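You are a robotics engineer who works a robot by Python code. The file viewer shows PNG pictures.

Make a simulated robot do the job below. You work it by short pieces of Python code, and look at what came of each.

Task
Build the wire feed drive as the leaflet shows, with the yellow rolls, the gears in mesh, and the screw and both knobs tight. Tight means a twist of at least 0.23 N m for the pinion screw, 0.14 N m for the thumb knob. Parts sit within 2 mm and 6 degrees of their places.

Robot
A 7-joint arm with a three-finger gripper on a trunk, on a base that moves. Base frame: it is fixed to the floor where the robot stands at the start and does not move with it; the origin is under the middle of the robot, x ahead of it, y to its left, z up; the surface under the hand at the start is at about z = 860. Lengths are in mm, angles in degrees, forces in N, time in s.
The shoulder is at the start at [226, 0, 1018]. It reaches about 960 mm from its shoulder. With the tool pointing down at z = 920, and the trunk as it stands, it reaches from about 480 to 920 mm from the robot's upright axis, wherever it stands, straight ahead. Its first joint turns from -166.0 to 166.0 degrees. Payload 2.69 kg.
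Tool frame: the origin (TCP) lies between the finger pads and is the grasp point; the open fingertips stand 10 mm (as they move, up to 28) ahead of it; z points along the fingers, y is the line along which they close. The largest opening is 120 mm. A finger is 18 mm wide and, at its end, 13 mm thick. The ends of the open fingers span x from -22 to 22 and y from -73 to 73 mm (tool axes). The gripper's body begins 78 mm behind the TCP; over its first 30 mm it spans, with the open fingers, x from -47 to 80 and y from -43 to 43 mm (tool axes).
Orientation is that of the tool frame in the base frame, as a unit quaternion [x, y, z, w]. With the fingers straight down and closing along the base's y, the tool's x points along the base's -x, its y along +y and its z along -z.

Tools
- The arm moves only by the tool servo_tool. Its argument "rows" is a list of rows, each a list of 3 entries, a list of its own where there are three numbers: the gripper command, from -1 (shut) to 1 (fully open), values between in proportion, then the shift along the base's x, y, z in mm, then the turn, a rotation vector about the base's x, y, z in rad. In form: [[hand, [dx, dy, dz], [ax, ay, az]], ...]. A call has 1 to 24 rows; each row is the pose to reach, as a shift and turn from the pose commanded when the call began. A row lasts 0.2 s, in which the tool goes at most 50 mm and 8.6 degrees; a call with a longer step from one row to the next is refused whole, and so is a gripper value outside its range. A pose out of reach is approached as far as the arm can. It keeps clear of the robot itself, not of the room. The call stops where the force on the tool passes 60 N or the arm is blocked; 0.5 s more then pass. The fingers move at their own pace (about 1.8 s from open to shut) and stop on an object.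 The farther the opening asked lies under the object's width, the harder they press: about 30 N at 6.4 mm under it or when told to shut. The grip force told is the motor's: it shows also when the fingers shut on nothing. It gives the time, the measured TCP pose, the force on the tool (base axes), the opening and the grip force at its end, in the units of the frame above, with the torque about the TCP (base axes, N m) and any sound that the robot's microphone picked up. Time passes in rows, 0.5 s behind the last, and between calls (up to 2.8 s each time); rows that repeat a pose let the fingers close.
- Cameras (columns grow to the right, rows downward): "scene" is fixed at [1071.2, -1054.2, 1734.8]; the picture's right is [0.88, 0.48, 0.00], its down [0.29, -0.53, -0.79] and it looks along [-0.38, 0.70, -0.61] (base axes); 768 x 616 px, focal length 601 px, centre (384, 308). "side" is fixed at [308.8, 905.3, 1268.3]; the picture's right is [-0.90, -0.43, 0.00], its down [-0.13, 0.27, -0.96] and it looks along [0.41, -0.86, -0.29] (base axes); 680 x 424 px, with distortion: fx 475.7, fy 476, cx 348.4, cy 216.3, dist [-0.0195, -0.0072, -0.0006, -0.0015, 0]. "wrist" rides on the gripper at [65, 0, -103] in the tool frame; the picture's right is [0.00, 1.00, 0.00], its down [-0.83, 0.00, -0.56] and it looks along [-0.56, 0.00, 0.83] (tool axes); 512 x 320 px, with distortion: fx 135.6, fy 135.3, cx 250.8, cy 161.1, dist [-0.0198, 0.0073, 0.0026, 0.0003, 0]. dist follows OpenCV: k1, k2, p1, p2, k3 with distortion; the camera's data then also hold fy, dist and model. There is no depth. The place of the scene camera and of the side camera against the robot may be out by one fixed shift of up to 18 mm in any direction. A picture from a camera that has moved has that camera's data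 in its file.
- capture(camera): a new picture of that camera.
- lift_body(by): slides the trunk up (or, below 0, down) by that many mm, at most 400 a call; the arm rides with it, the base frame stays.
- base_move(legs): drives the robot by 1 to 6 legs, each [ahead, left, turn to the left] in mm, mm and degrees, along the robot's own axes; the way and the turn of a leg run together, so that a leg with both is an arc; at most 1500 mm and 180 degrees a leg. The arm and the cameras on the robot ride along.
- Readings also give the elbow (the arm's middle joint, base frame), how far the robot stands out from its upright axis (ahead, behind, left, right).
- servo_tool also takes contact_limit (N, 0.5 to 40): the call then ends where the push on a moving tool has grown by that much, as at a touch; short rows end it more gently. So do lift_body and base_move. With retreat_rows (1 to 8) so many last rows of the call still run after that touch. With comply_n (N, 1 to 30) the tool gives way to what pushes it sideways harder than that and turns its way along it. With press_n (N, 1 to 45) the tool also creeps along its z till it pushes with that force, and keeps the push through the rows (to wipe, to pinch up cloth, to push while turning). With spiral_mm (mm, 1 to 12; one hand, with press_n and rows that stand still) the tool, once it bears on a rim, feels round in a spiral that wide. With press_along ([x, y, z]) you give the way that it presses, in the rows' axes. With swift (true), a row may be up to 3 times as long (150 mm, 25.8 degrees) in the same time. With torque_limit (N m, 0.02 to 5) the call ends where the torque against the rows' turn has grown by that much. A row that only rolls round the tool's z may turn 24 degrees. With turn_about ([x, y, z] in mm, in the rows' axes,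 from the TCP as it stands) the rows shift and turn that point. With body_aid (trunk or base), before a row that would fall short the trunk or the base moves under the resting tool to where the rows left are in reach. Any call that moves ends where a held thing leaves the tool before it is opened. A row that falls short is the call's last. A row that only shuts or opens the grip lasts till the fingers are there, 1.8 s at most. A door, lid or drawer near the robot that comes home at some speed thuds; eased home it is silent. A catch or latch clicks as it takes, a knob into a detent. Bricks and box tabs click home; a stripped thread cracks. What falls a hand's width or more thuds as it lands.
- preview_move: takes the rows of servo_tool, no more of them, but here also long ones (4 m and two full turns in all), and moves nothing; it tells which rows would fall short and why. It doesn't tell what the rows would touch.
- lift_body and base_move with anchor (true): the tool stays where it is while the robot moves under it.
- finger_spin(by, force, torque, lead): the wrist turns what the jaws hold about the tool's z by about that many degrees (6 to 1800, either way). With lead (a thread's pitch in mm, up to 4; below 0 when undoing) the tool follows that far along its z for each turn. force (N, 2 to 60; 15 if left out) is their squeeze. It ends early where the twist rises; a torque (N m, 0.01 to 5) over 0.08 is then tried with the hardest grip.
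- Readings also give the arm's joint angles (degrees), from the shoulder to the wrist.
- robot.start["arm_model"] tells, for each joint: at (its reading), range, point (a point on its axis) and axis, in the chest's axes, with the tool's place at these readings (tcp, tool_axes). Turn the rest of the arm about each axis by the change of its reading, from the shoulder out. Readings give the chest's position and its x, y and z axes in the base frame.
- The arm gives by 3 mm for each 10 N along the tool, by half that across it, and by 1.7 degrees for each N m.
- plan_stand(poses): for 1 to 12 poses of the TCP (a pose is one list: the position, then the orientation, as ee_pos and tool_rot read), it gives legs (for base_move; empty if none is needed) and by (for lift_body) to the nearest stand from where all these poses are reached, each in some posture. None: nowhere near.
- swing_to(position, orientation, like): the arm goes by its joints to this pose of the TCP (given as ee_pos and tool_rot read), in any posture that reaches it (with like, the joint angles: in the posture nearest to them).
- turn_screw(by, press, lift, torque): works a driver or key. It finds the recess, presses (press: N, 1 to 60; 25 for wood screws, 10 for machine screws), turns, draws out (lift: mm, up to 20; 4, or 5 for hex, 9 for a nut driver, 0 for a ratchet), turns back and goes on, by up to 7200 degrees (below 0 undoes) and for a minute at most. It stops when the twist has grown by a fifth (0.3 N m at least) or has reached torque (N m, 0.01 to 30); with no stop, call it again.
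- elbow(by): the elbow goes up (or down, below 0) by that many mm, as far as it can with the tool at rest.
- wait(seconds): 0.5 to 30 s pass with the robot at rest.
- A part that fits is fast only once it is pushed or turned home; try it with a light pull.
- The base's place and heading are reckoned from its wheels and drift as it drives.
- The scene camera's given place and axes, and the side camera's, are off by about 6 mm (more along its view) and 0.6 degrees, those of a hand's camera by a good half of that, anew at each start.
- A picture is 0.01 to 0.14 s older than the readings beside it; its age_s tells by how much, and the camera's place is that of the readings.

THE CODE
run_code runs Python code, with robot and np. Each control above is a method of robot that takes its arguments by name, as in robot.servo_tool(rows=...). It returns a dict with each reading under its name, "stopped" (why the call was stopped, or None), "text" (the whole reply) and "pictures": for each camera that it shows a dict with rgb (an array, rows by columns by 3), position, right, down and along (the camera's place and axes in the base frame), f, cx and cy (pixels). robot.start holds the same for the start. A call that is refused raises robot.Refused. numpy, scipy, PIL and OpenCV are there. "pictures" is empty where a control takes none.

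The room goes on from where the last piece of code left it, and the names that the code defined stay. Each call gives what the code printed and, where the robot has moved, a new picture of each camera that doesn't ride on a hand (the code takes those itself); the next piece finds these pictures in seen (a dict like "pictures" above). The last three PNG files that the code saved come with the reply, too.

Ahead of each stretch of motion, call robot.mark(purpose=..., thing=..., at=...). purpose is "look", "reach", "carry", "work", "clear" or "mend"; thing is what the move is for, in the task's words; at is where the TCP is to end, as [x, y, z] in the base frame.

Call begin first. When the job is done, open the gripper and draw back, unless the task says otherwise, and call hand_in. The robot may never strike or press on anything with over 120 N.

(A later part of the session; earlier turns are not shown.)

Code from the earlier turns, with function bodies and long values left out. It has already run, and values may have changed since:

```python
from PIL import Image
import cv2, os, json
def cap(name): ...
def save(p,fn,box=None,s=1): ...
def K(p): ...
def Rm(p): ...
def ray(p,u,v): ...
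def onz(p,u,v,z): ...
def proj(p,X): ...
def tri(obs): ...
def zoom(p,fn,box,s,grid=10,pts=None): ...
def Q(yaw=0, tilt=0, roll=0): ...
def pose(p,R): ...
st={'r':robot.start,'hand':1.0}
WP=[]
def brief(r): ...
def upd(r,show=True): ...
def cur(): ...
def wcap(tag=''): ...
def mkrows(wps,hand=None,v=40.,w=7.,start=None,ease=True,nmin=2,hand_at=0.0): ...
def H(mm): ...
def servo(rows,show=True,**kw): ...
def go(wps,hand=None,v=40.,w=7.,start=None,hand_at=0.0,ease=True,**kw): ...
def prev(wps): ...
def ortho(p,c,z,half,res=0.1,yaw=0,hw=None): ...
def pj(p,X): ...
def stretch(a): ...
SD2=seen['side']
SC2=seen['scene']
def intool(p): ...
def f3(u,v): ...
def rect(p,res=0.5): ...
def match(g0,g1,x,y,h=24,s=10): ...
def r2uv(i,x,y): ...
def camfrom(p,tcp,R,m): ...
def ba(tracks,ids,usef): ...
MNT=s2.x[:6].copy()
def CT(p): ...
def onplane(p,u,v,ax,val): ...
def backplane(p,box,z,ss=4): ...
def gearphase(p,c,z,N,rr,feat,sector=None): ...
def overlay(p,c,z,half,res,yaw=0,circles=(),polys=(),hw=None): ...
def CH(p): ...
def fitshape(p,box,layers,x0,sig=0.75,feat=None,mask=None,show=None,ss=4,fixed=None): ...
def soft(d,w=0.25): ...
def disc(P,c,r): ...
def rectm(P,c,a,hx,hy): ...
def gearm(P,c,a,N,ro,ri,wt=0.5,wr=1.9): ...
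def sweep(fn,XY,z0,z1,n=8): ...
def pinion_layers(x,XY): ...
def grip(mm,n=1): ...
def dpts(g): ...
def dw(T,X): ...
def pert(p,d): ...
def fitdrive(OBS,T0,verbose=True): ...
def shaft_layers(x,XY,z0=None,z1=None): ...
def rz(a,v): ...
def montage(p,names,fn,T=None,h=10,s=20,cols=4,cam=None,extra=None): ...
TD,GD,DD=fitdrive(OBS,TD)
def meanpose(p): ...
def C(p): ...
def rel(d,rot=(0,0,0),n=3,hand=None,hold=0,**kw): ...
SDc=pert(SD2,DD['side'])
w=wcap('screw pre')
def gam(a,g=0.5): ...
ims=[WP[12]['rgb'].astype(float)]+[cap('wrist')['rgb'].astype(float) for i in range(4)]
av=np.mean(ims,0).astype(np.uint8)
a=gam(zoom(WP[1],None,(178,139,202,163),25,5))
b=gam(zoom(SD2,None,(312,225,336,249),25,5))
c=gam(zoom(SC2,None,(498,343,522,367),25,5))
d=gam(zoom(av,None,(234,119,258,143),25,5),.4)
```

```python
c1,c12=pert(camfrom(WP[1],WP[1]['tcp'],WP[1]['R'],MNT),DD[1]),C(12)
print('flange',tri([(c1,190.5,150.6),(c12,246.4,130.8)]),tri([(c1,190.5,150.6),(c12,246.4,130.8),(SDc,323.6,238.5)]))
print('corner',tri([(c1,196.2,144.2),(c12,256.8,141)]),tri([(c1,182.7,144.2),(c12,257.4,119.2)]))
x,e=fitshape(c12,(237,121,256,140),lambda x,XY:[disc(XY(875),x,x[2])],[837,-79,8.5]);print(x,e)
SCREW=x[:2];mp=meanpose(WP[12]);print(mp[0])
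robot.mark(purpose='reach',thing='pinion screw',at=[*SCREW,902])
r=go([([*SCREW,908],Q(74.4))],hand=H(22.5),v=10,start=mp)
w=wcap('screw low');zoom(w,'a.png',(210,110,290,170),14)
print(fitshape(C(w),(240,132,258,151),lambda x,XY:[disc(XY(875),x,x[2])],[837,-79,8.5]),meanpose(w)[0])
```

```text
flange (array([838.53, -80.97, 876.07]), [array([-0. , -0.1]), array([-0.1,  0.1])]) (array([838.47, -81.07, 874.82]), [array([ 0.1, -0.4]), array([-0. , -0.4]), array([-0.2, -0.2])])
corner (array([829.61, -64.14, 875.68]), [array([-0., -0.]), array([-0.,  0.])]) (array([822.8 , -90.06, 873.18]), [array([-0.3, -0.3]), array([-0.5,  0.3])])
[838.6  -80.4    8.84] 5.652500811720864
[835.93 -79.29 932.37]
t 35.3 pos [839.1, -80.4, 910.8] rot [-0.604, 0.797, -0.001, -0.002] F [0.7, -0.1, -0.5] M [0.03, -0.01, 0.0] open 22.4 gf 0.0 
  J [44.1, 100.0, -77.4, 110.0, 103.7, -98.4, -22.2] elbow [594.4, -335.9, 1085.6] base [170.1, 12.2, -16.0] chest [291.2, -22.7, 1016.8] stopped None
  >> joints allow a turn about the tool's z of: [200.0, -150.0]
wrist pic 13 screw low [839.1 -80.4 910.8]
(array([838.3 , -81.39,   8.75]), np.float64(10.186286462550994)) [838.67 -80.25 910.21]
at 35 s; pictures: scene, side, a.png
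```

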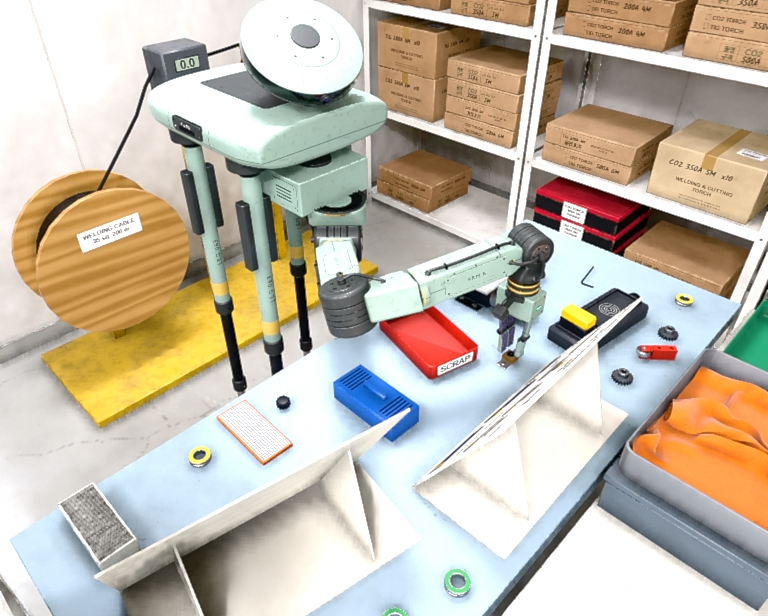

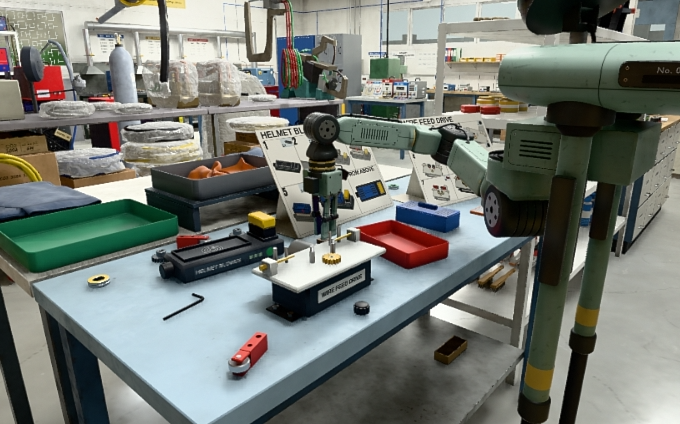

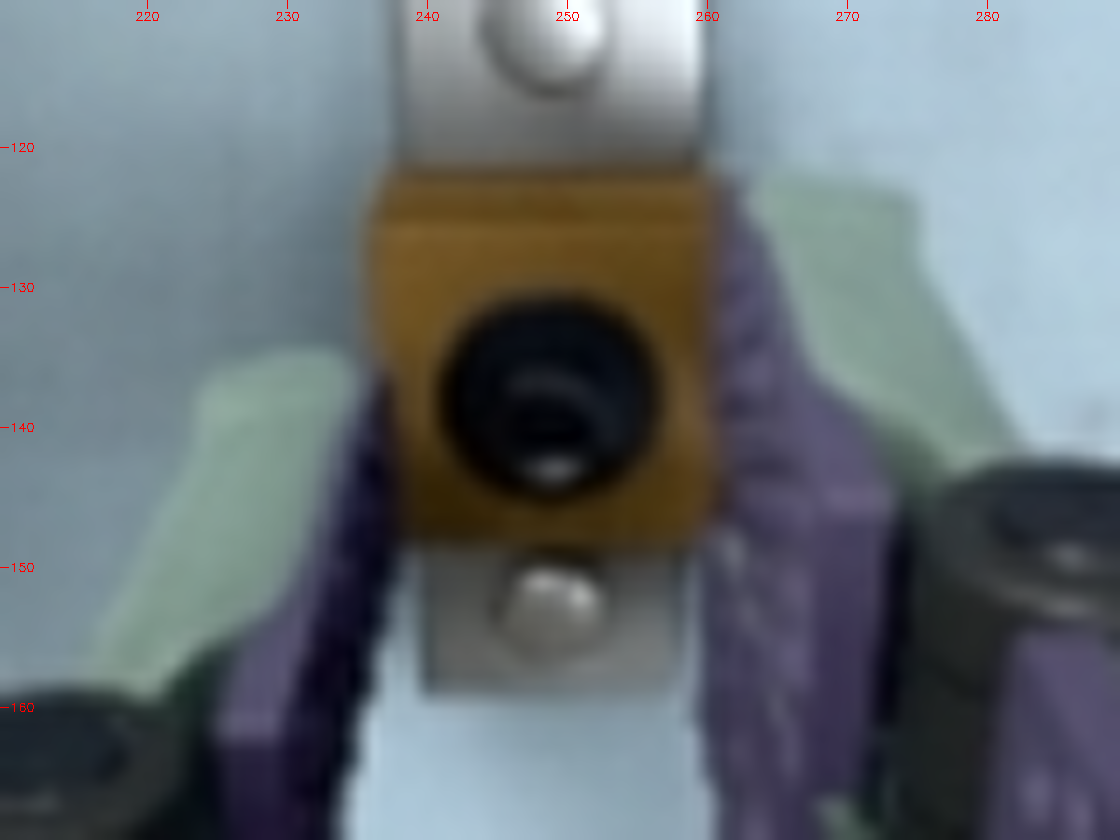

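```python
h=st['hand']
r=servo([[h,[-0.3,-1.0,-3.0],[0,0,0]]]+[[h,[-0.3,-1.0,-3.0-1.0*(i+1)],[0,0,0]] for i in range(11)],contact_limit=2.5);st['cmd']=None
w=wcap('screw touch');zoom(w,'a.png',(210,110,290,170),14)
print(fitshape(C(w),(240,132,258,151),lambda x,XY:[disc(XY(875),x,x[2])],[837,-79,8.5]),meanpose(w)[0])
zoom(cap('side'),'b.png',(300,190,350,250),16)
```

```text
t 37.6 pos [837.8, -79.8, 903.0] rot [-0.604, 0.797, -0.001, -0.002] F [0.4, -0.3, 0.6] M [-0.01, -0.01, 0.01] open 22.4 gf 0.0 
  J [44.3, 99.2, -78.1, 110.7, 102.8, -97.9, -22.1] elbow [591.2, -339.8, 1075.8] base [170.1, 12.2, -15.9] chest [291.1, -22.6, 1016.8] stopped stopped in row 9: the force on the tool changed by as much as was asked; the commanded pose now lies on the row's line, as far along as the tool got
  >> joints allow a turn about the tool's z of: [200.0, -150.0] | stopped in row 9: the force on the tool changed by as much as was asked; the commanded pose now lies on the row's line, as far along as the tool got
wrist pic 14 screw touch [837.8 -79.8 903. ]
(array([838.49, -80.4 ,   9.02]), np.float64(8.26187583424008)) [837.63 -80.21 902.3 ]
at 38 s; pictures: scene, side, a.png, b.png
```

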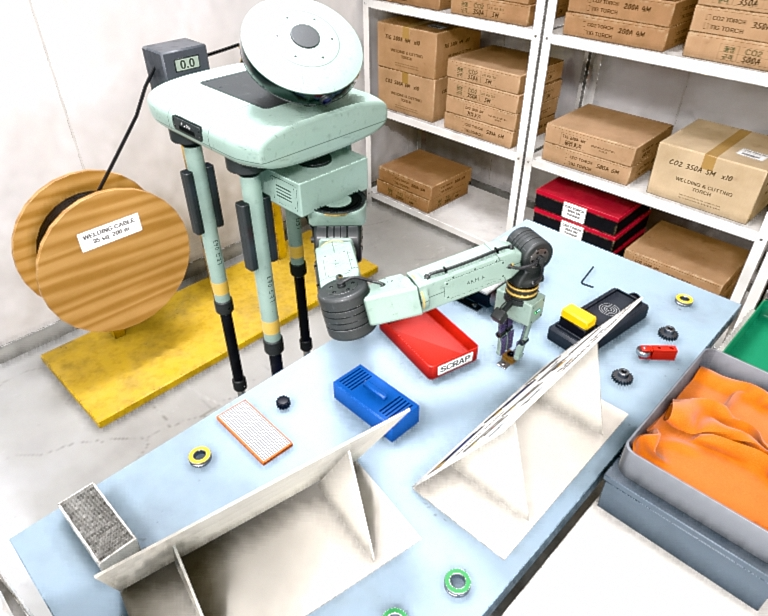

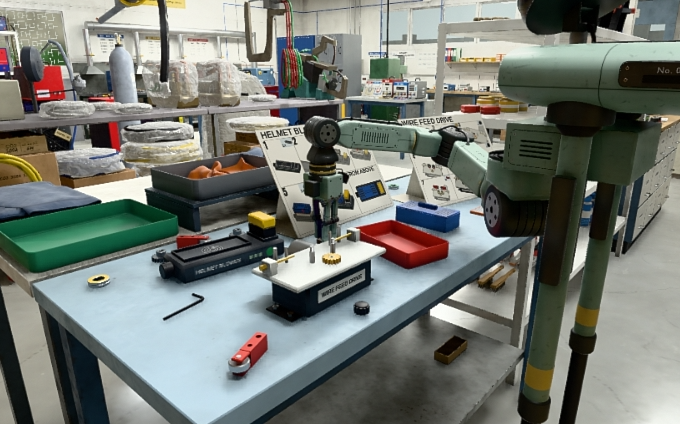

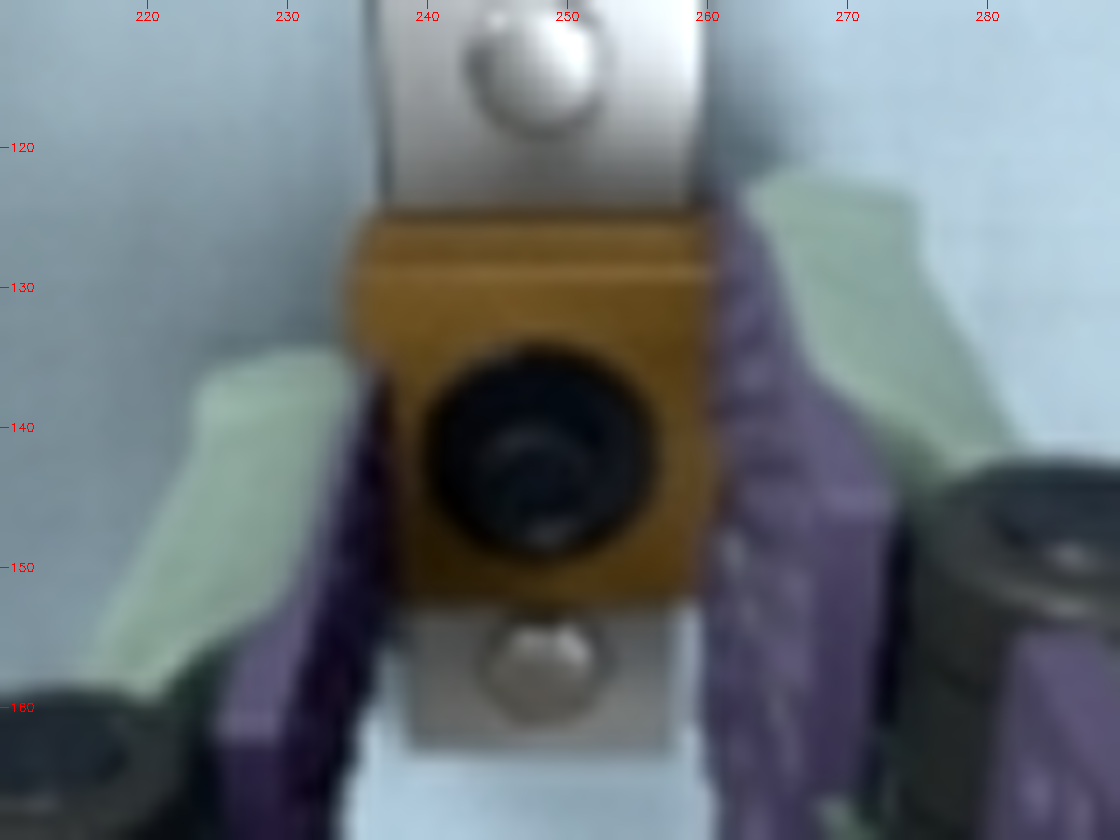

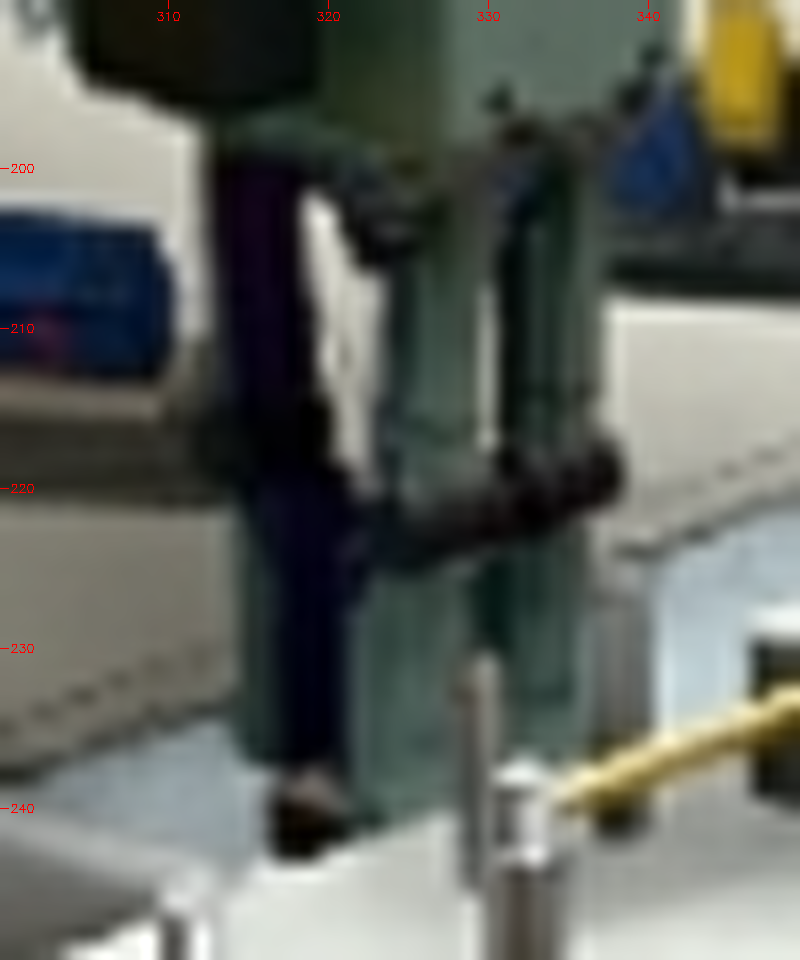

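```python
r=servo([[h,[0.7,-0.2,0],[0,0,0]]]*3+[[H(12.3),[0.7,-0.2,0],[0,0,0]]]*2,press_n=3)
w=wcap('screw grip');zoom(w,'a.png',(210,110,290,170),14)
```

```text
t 39.4 pos [838.7, -80.7, 903.4] rot [-0.604, 0.797, -0.001, -0.002] F [-0.3, -0.1, -0.3] M [-0.02, -0.01, 0.02] open 12.6 gf 0.0 
  J [44.2, 99.1, -78.0, 110.4, 102.8, -98.1, -22.2] elbow [597.1, -336.3, 1079.5] base [170.1, 12.2, -16.0] chest [291.1, -22.6, 1016.7] stopped stopped in row 5: the held thing left the tool; the commanded pose is now the measured one
  >> mean force: [-1.46, 0.07, 3.46] | joints allow a turn about the tool's z of: [200.0, -150.0] | stopped in row 5: the held thing left the tool; the commanded pose is now the measured one
wrist pic 15 screw grip [838.7 -80.7 903.4]
at 39 s; pictures: scene, side, a.png
```

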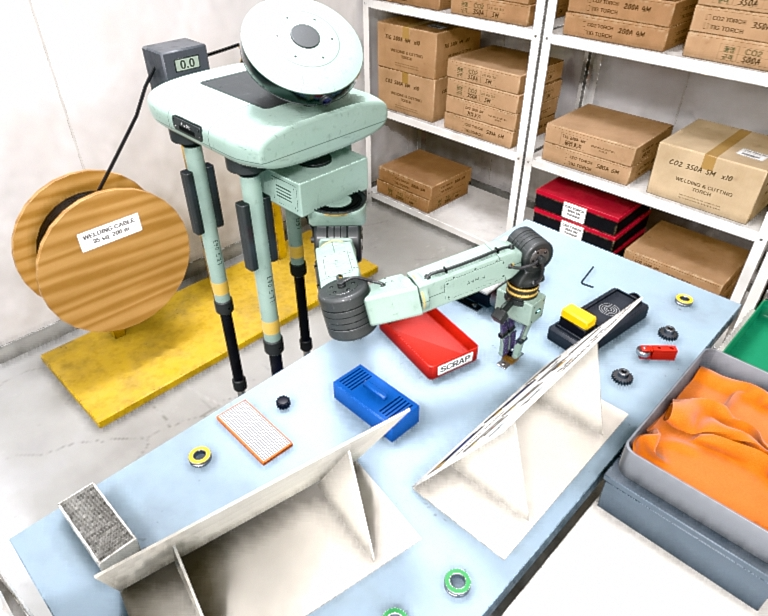

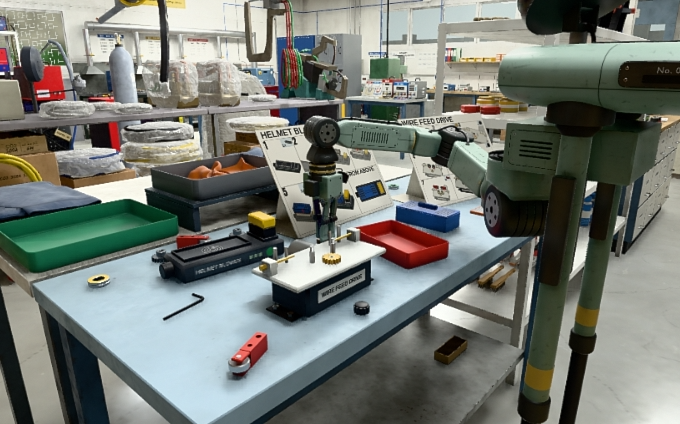

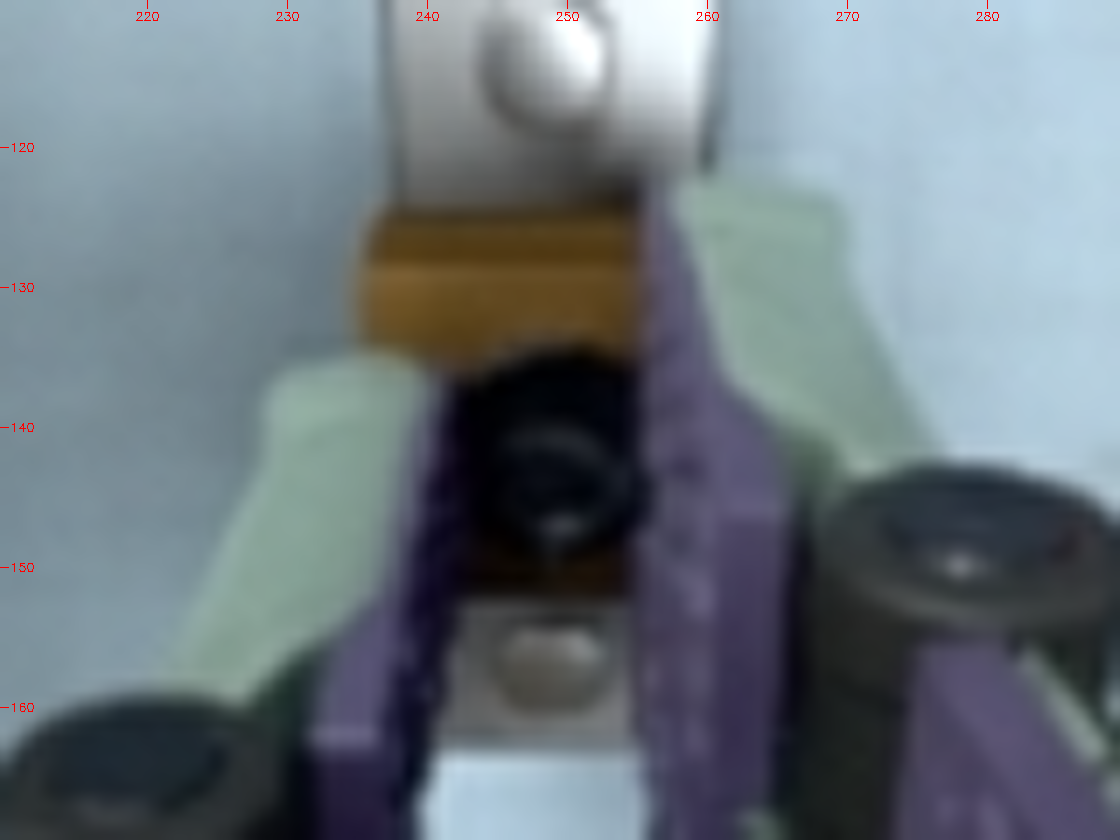

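```python
print(onz(CH(15),248.7,141.7,-28),onz(CH(14),248.0,141.7,-27.3))
d=rz(74.4,[6.5,0])
robot.mark(purpose='mend',thing='pinion screw',at=[838.7+d[0],-80.7+d[1],903.6])
r=rel([d[0],d[1],0.2],n=3)
w=wcap('screw offset');print(meanpose(w)[0]);a=gam(zoom(w,None,(225,115,275,165),14),.7)
r=grip(None)
w=wcap('screw held');b=gam(zoom(w,None,(225,115,275,165),14),.7)
Image.fromarray(np.hstack([a,b])).save('a.png')
```

```text
[ -0.16  -0.05 -28.  ] [ -0.5   -0.77 -27.3 ]
t 40.2 pos [841.0, -74.5, 903.5] rot [-0.604, 0.797, -0.001, -0.002] F [-1.0, 0.1, 0.2] M [0.01, 0.02, 0.0] open 12.6 gf 0.0 
  J [43.3, 99.2, -78.0, 110.1, 102.8, -98.1, -21.6] elbow [598.9, -335.7, 1080.1] base [170.1, 12.2, -16.0] chest [291.2, -22.6, 1016.8] stopped None
  >> joints allow a turn about the tool's z of: [200.0, -150.0]
wrist pic 16 screw offset [841.  -74.5 903.5]
[840.76 -75.17 903.17]
t 41.0 pos [841.1, -74.5, 903.5] rot [-0.604, 0.797, -0.001, -0.002] F [-0.4, -0.3, 0.6] M [0.0, 0.03, 0.05] open 9.9 gf 29.8 
  J [43.3, 99.2, -78.1, 110.1, 102.8, -98.1, -21.6] elbow [598.9, -335.7, 1080.1] base [170.1, 12.2, -16.0] chest [291.1, -22.6, 1016.8] stopped None
  >> mean force: [0.23, 0.17, -0.07] | joints allow a turn about the tool's z of: [200.0, -150.0]
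wrist pic 17 screw held [841.1 -74.5 903.5]
at 41 s; pictures: scene, side, a.png
```

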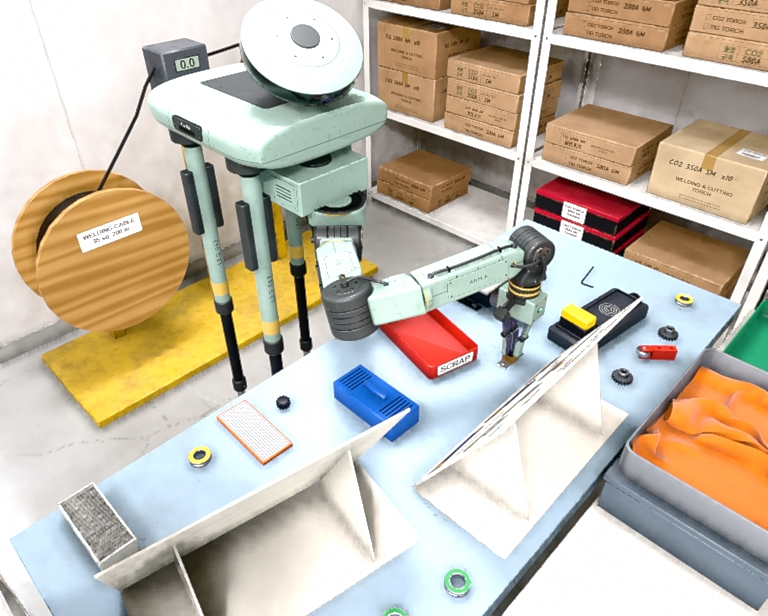

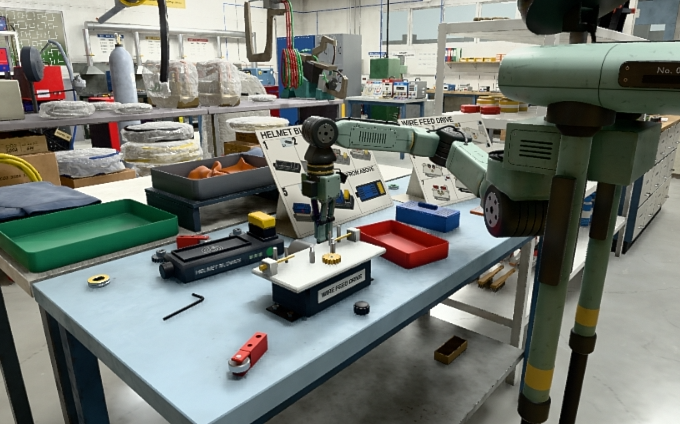

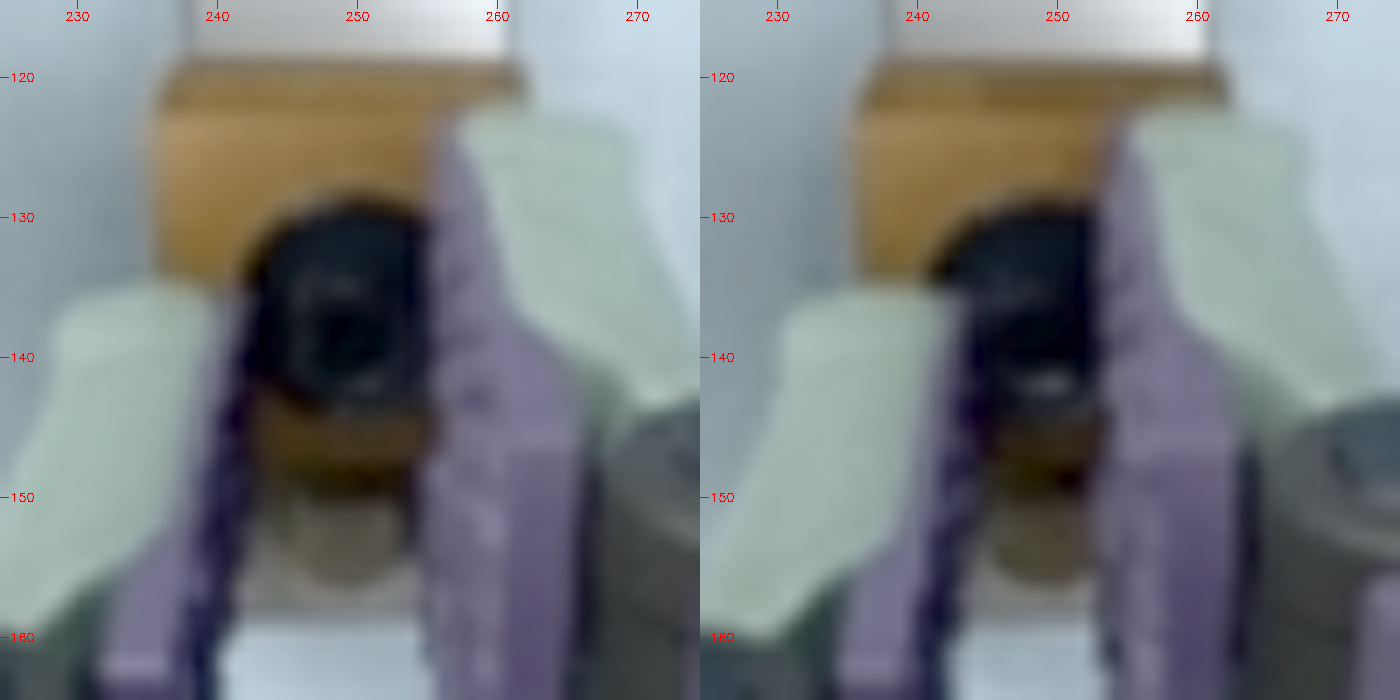

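```python
SH=np.array([687.8,168.9])
off=np.array([-6.2,0.0]);yaw=200
tg=SH-rz(yaw,off)
p0=meanpose(WP[17])[0]
robot.mark(purpose='carry',thing='pinion screw',at=[*tg,998])
r=go([([p0[0],p0[1],928],Q(74.4))],v=10,start=meanpose(WP[17]))
w=wcap('screw lifted');a=gam(zoom(w,None,(225,115,275,165),14),.7);b=zoom(cap('side'),None,(305,210,345,250),17.5)
r=go([([825,-58,985],Q(100)),([760,70,1022],Q(150)),([tg[0]+8,tg[1]-12,1018],Q(188)),([*tg,998],Q(yaw))],v=35,w=8)
w=wcap('screw over');c=gam(zoom(w,None,(225,110,275,160),14),.7);SDs=cap('side');d=zoom(SDs,None,(310,228,350,268),17.5)
Image.fromarray(np.vstack([np.hstack([a,b]),np.hstack([c,d])])).save('a.png');save(w,'b.png',s=3);print(meanpose(w)[0],tg)
```

```text
t 42.4 pos [839.9, -74.3, 927.6] rot [-0.604, 0.797, -0.001, -0.002] F [-0.5, -0.1, 1.3] M [0.02, 0.02, -0.01] open 9.9 gf 29.8 
  J [42.9, 100.6, -75.5, 108.7, 104.9, -100.2, -21.8] elbow [602.6, -331.1, 1093.0] base [170.1, 12.2, -16.0] chest [291.1, -22.6, 1016.8] stopped None
  >> joints allow a turn about the tool's z of: [200.0, -150.0]
wrist pic 18 screw lifted [839.9 -74.3 927.6]
t 46.4 pos [682.1, 169.2, 996.8] rot [0.985, 0.171, -0.001, -0.001] F [0.5, -0.6, 0.2] M [-0.04, 0.03, 0.0] open 9.9 gf 30.3 
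  J [10.7, 104.8, -63.2, 119.2, 117.0, -104.8, -100.1] elbow [708.0, -175.7, 1127.0] base [170.1, 12.2, -16.0] chest [291.5, -21.8, 1017.7] stopped None
  >> joints allow a turn about the tool's z of: [280.0, -70.0]
wrist pic 19 screw over [682.1 169.2 996.8]
[681.53 169.04 997.45] [681.97 166.78]
at 46 s; pictures: scene, side, a.png, b.png
```

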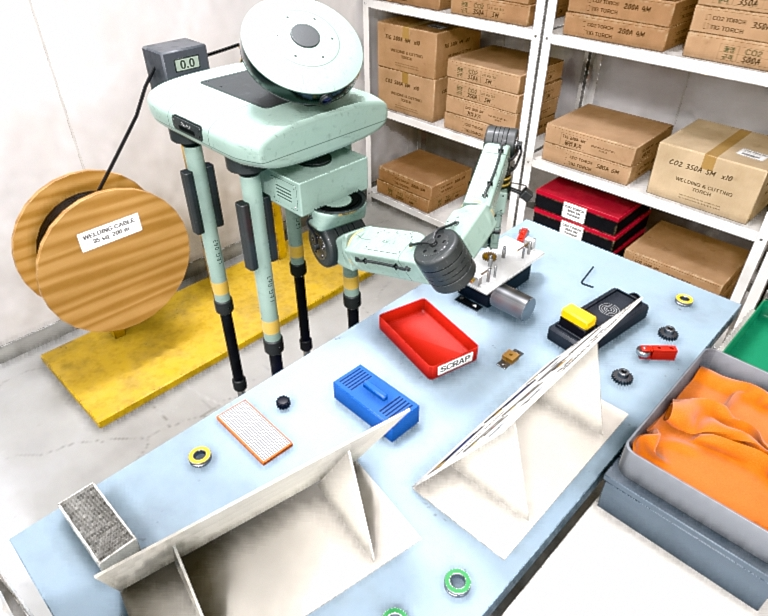

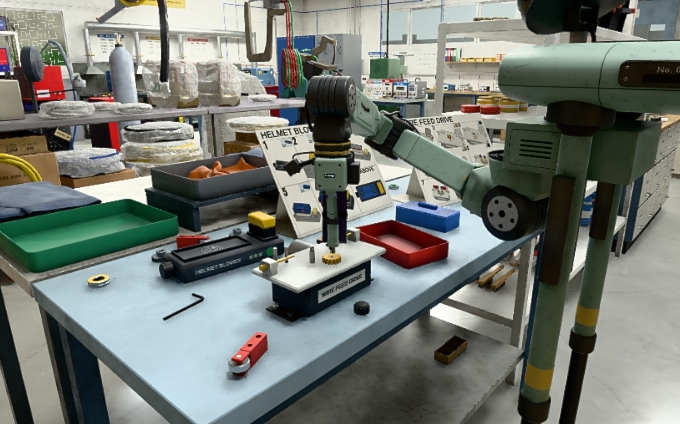

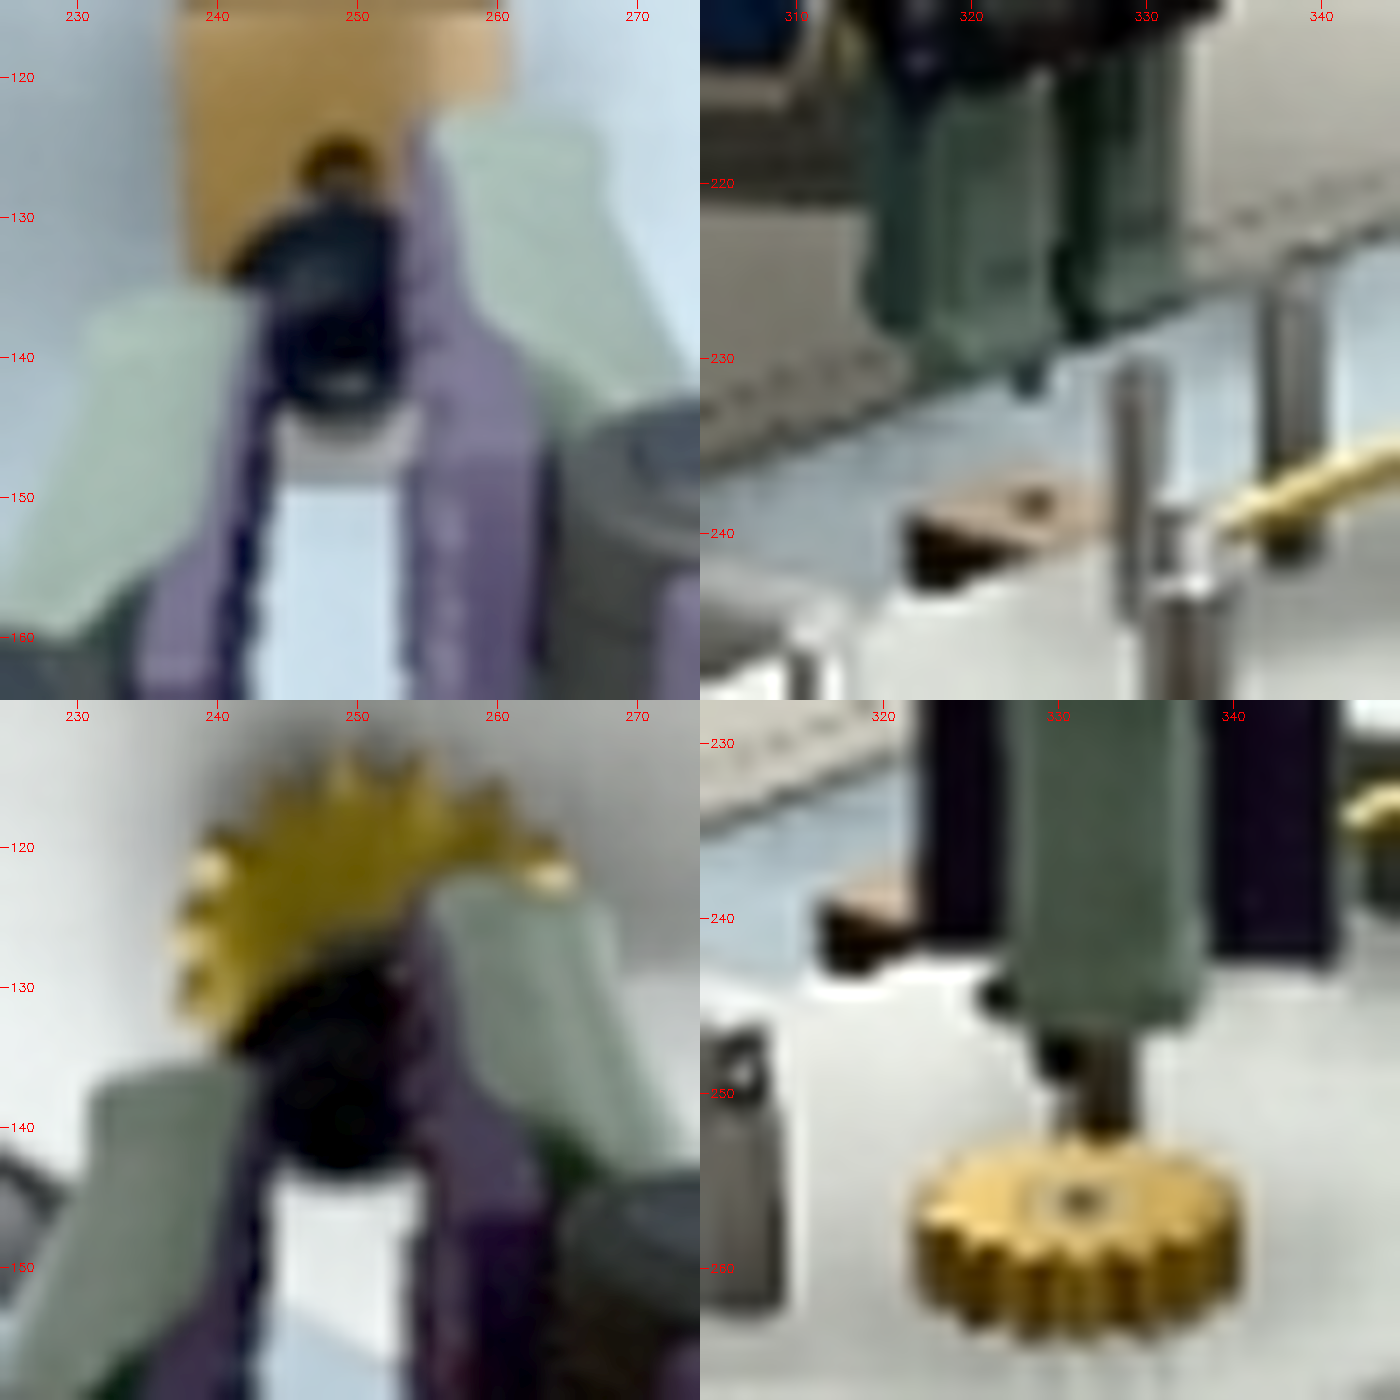

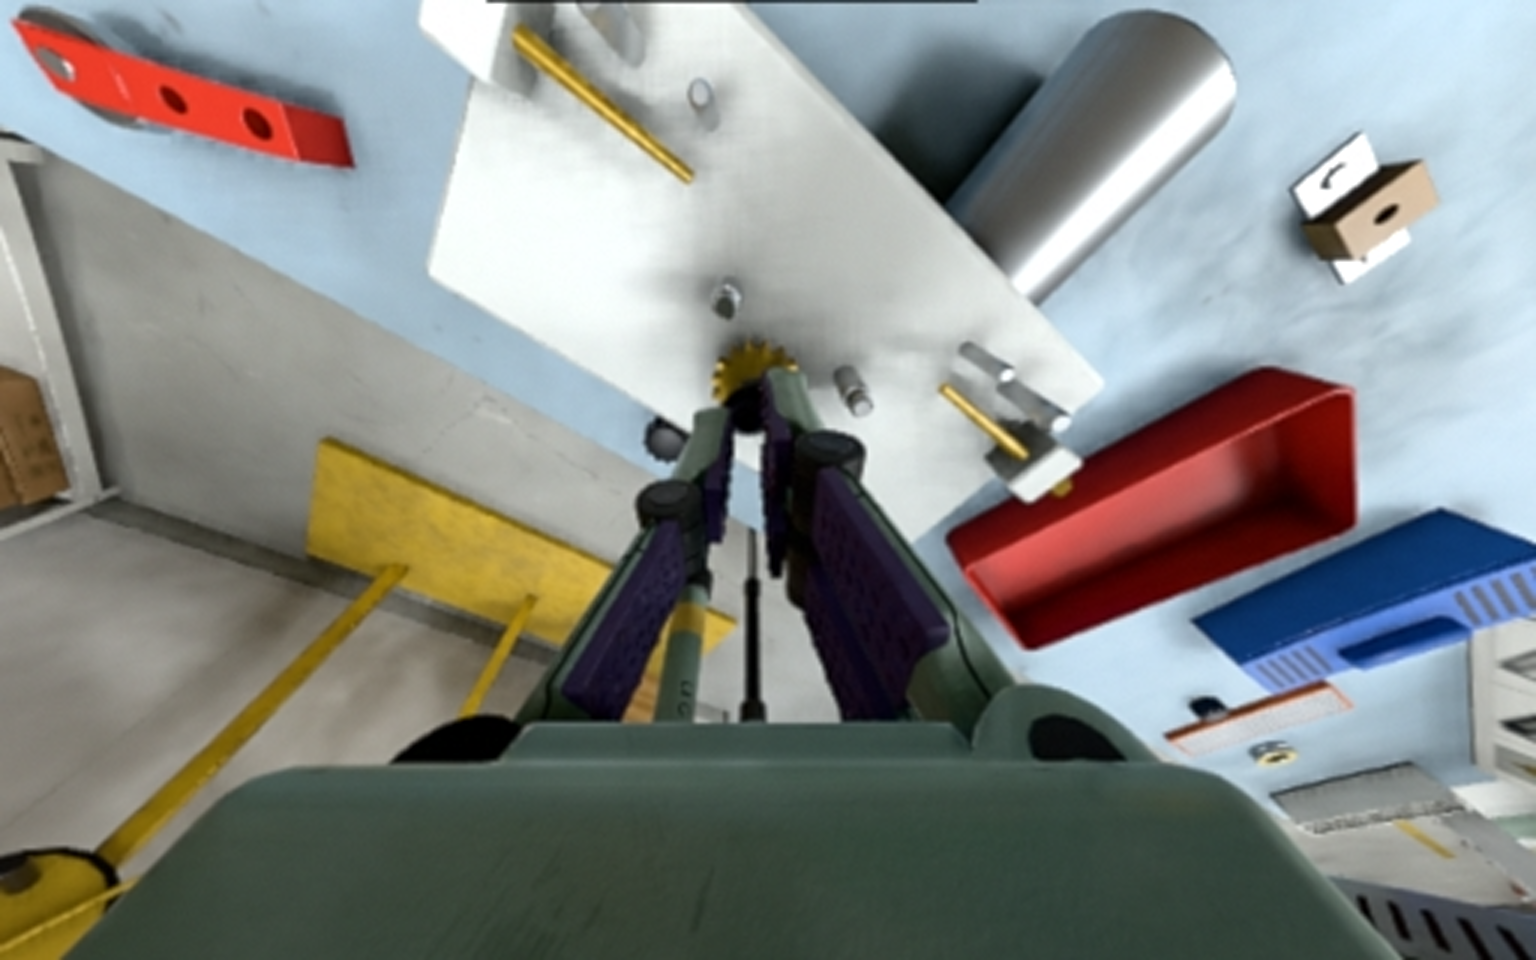

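```python
def polymask(box,polys,inside=True):
    x0,y0,x1,y1=box;m=np.zeros((y1-y0,x1-x0),np.uint8)
    for p in polys: cv2.fillPoly(m,[np.int32(np.array(p)-[x0,y0])],1)
    return (m if inside else 1-m).astype(float)
box=(233,110,270,134);mk=polymask(box,[[(233,110),(270,110),(270,121),(252,121),(251,125),(240,131),(238,134),(233,134)]])
x,e=fitshape(C(19),box,lambda x,XY:pinion_layers([x[0],x[1],945.3,x[2],5,10],XY)[:1],[688,169,29.5],mask=mk,feat=lambda a:(a[...,0]-a[...,2])/(a.sum(-1)+30)*255,show='b.png');print(x,e,meanpose(WP[19])[0])
box=(240,126,254,148);mk=polymask(box,[[(240,126),(252,126),(252,147),(245,147),(245,134),(240,134)]])
print(fitshape(CH(17),box,lambda x,XY:[disc(XY(-28.2),x,9)],[-6,0],mask=mk))
print(onz(CH(19),248.7,144.0,-27.5),onz(CH(18),249,128.7,-29))
montage(19,['axR_t','axR_b','axL_t','p1R_t','p1L_t','p2R_t','tubeL','tubeR'],'a.png')
```

```text
[686.08 166.93  30.1 ] 9.392261310243418 [681.53 169.04 997.45]
(array([-5.32,  0.39]), np.float64(5.730277794098006))
[  2.27  -0.07 -27.5 ] [-13.97   0.33 -29.  ]
at 46 s; pictures: b.png, a.png
```

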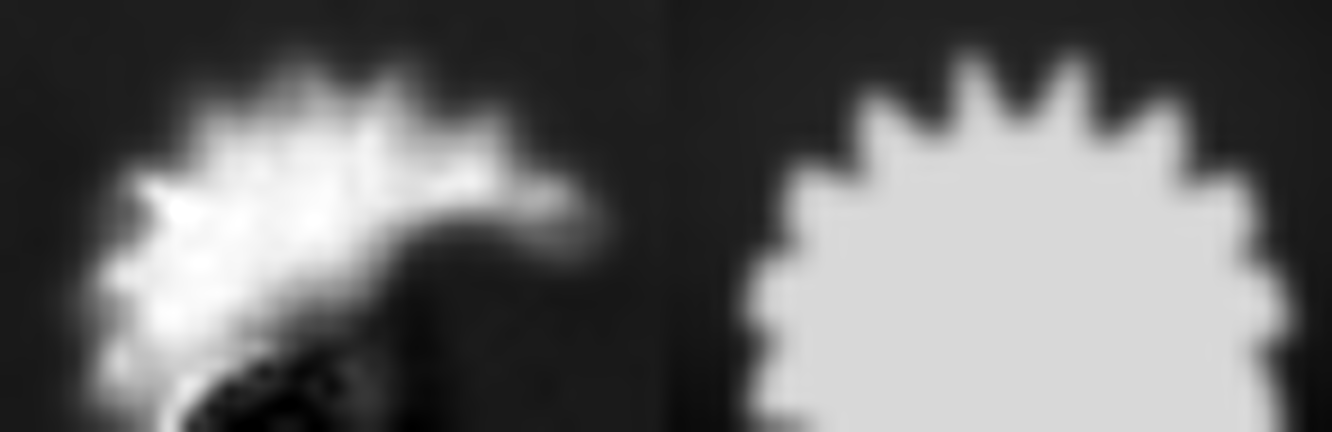

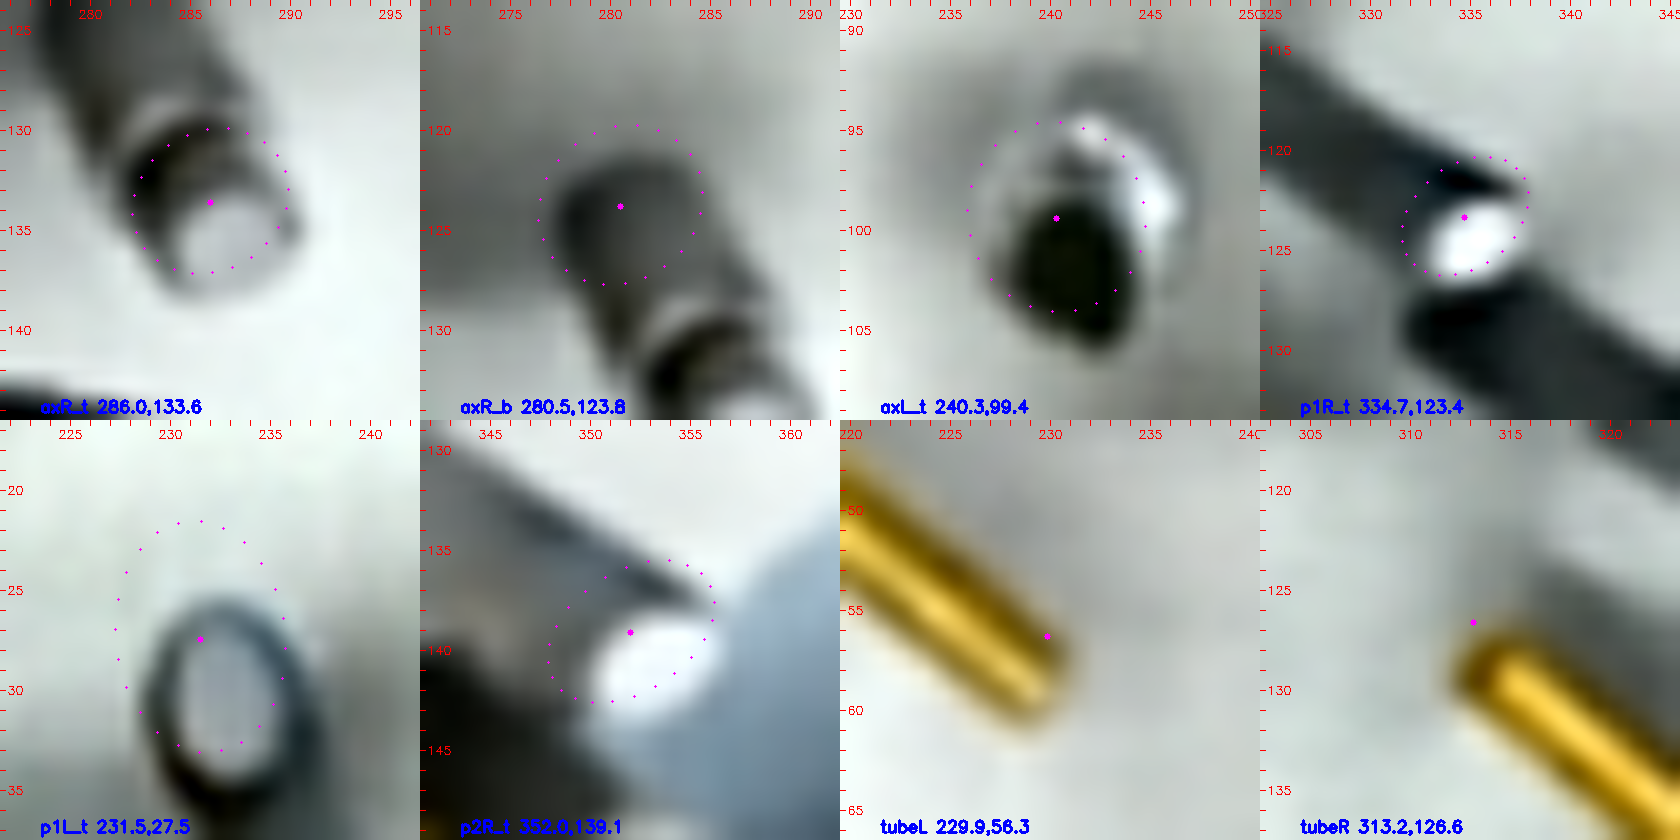

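```python
robot.mark(purpose='carry',thing='pinion screw',at=[680.8,165.6,985.5])
r=rel([-0.7,-3.4,-11.5],n=4)
w=wcap('screw 2 over');c=gam(zoom(w,None,(225,110,275,160),14),.7);SDs=cap('side');d=zoom(SDs,None,(315,235,345,265),700/30)
Image.fromarray(np.hstack([c,d])).save('a.png')
box=(230,110,270,134);mk=polymask(box,[[(230,110),(270,110),(270,121),(252,121),(251,125),(240,131),(238,134),(230,134)]])
yel=lambda a:(a[...,0]-a[...,2])/(a.sum(-1)+30)*255
x,e=fitshape(C(w),box,lambda x,XY:pinion_layers([x[0],x[1],945.3,x[2],5,10],XY)[:1],[687,168,29.5],mask=mk,feat=yel);print(x,e,meanpose(w)[0],meanpose(w)[0][:2]+rz(200,[-5.7,.2]))
montage(w,['axR_t','axR_b','axL_t','p1R_t','p1L_t','p2R_t','tubeL','tubeR'],'b.png')
```

```text
t 47.6 pos [680.7, 166.2, 987.2] rot [0.985, 0.171, -0.002, -0.001] F [-0.2, -0.8, -0.1] M [-0.01, -0.02, -0.02] open 9.9 gf 29.7 
  J [13.3, 107.6, -65.8, 120.7, 118.1, -100.4, -101.9] elbow [699.5, -188.9, 1139.8] base [170.1, 12.2, -16.0] chest [292.1, -22.3, 1017.6] stopped None
  >> joints allow a turn about the tool's z of: [280.0, -70.0]
wrist pic 20 screw 2 over [680.7 166.2 987.2]
[684.25 167.86  29.94] 8.189868800588568 [679.91 165.86 986.64] [685.33 167.62]
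at 48 s; pictures: scene, side, a.png, b.png
```

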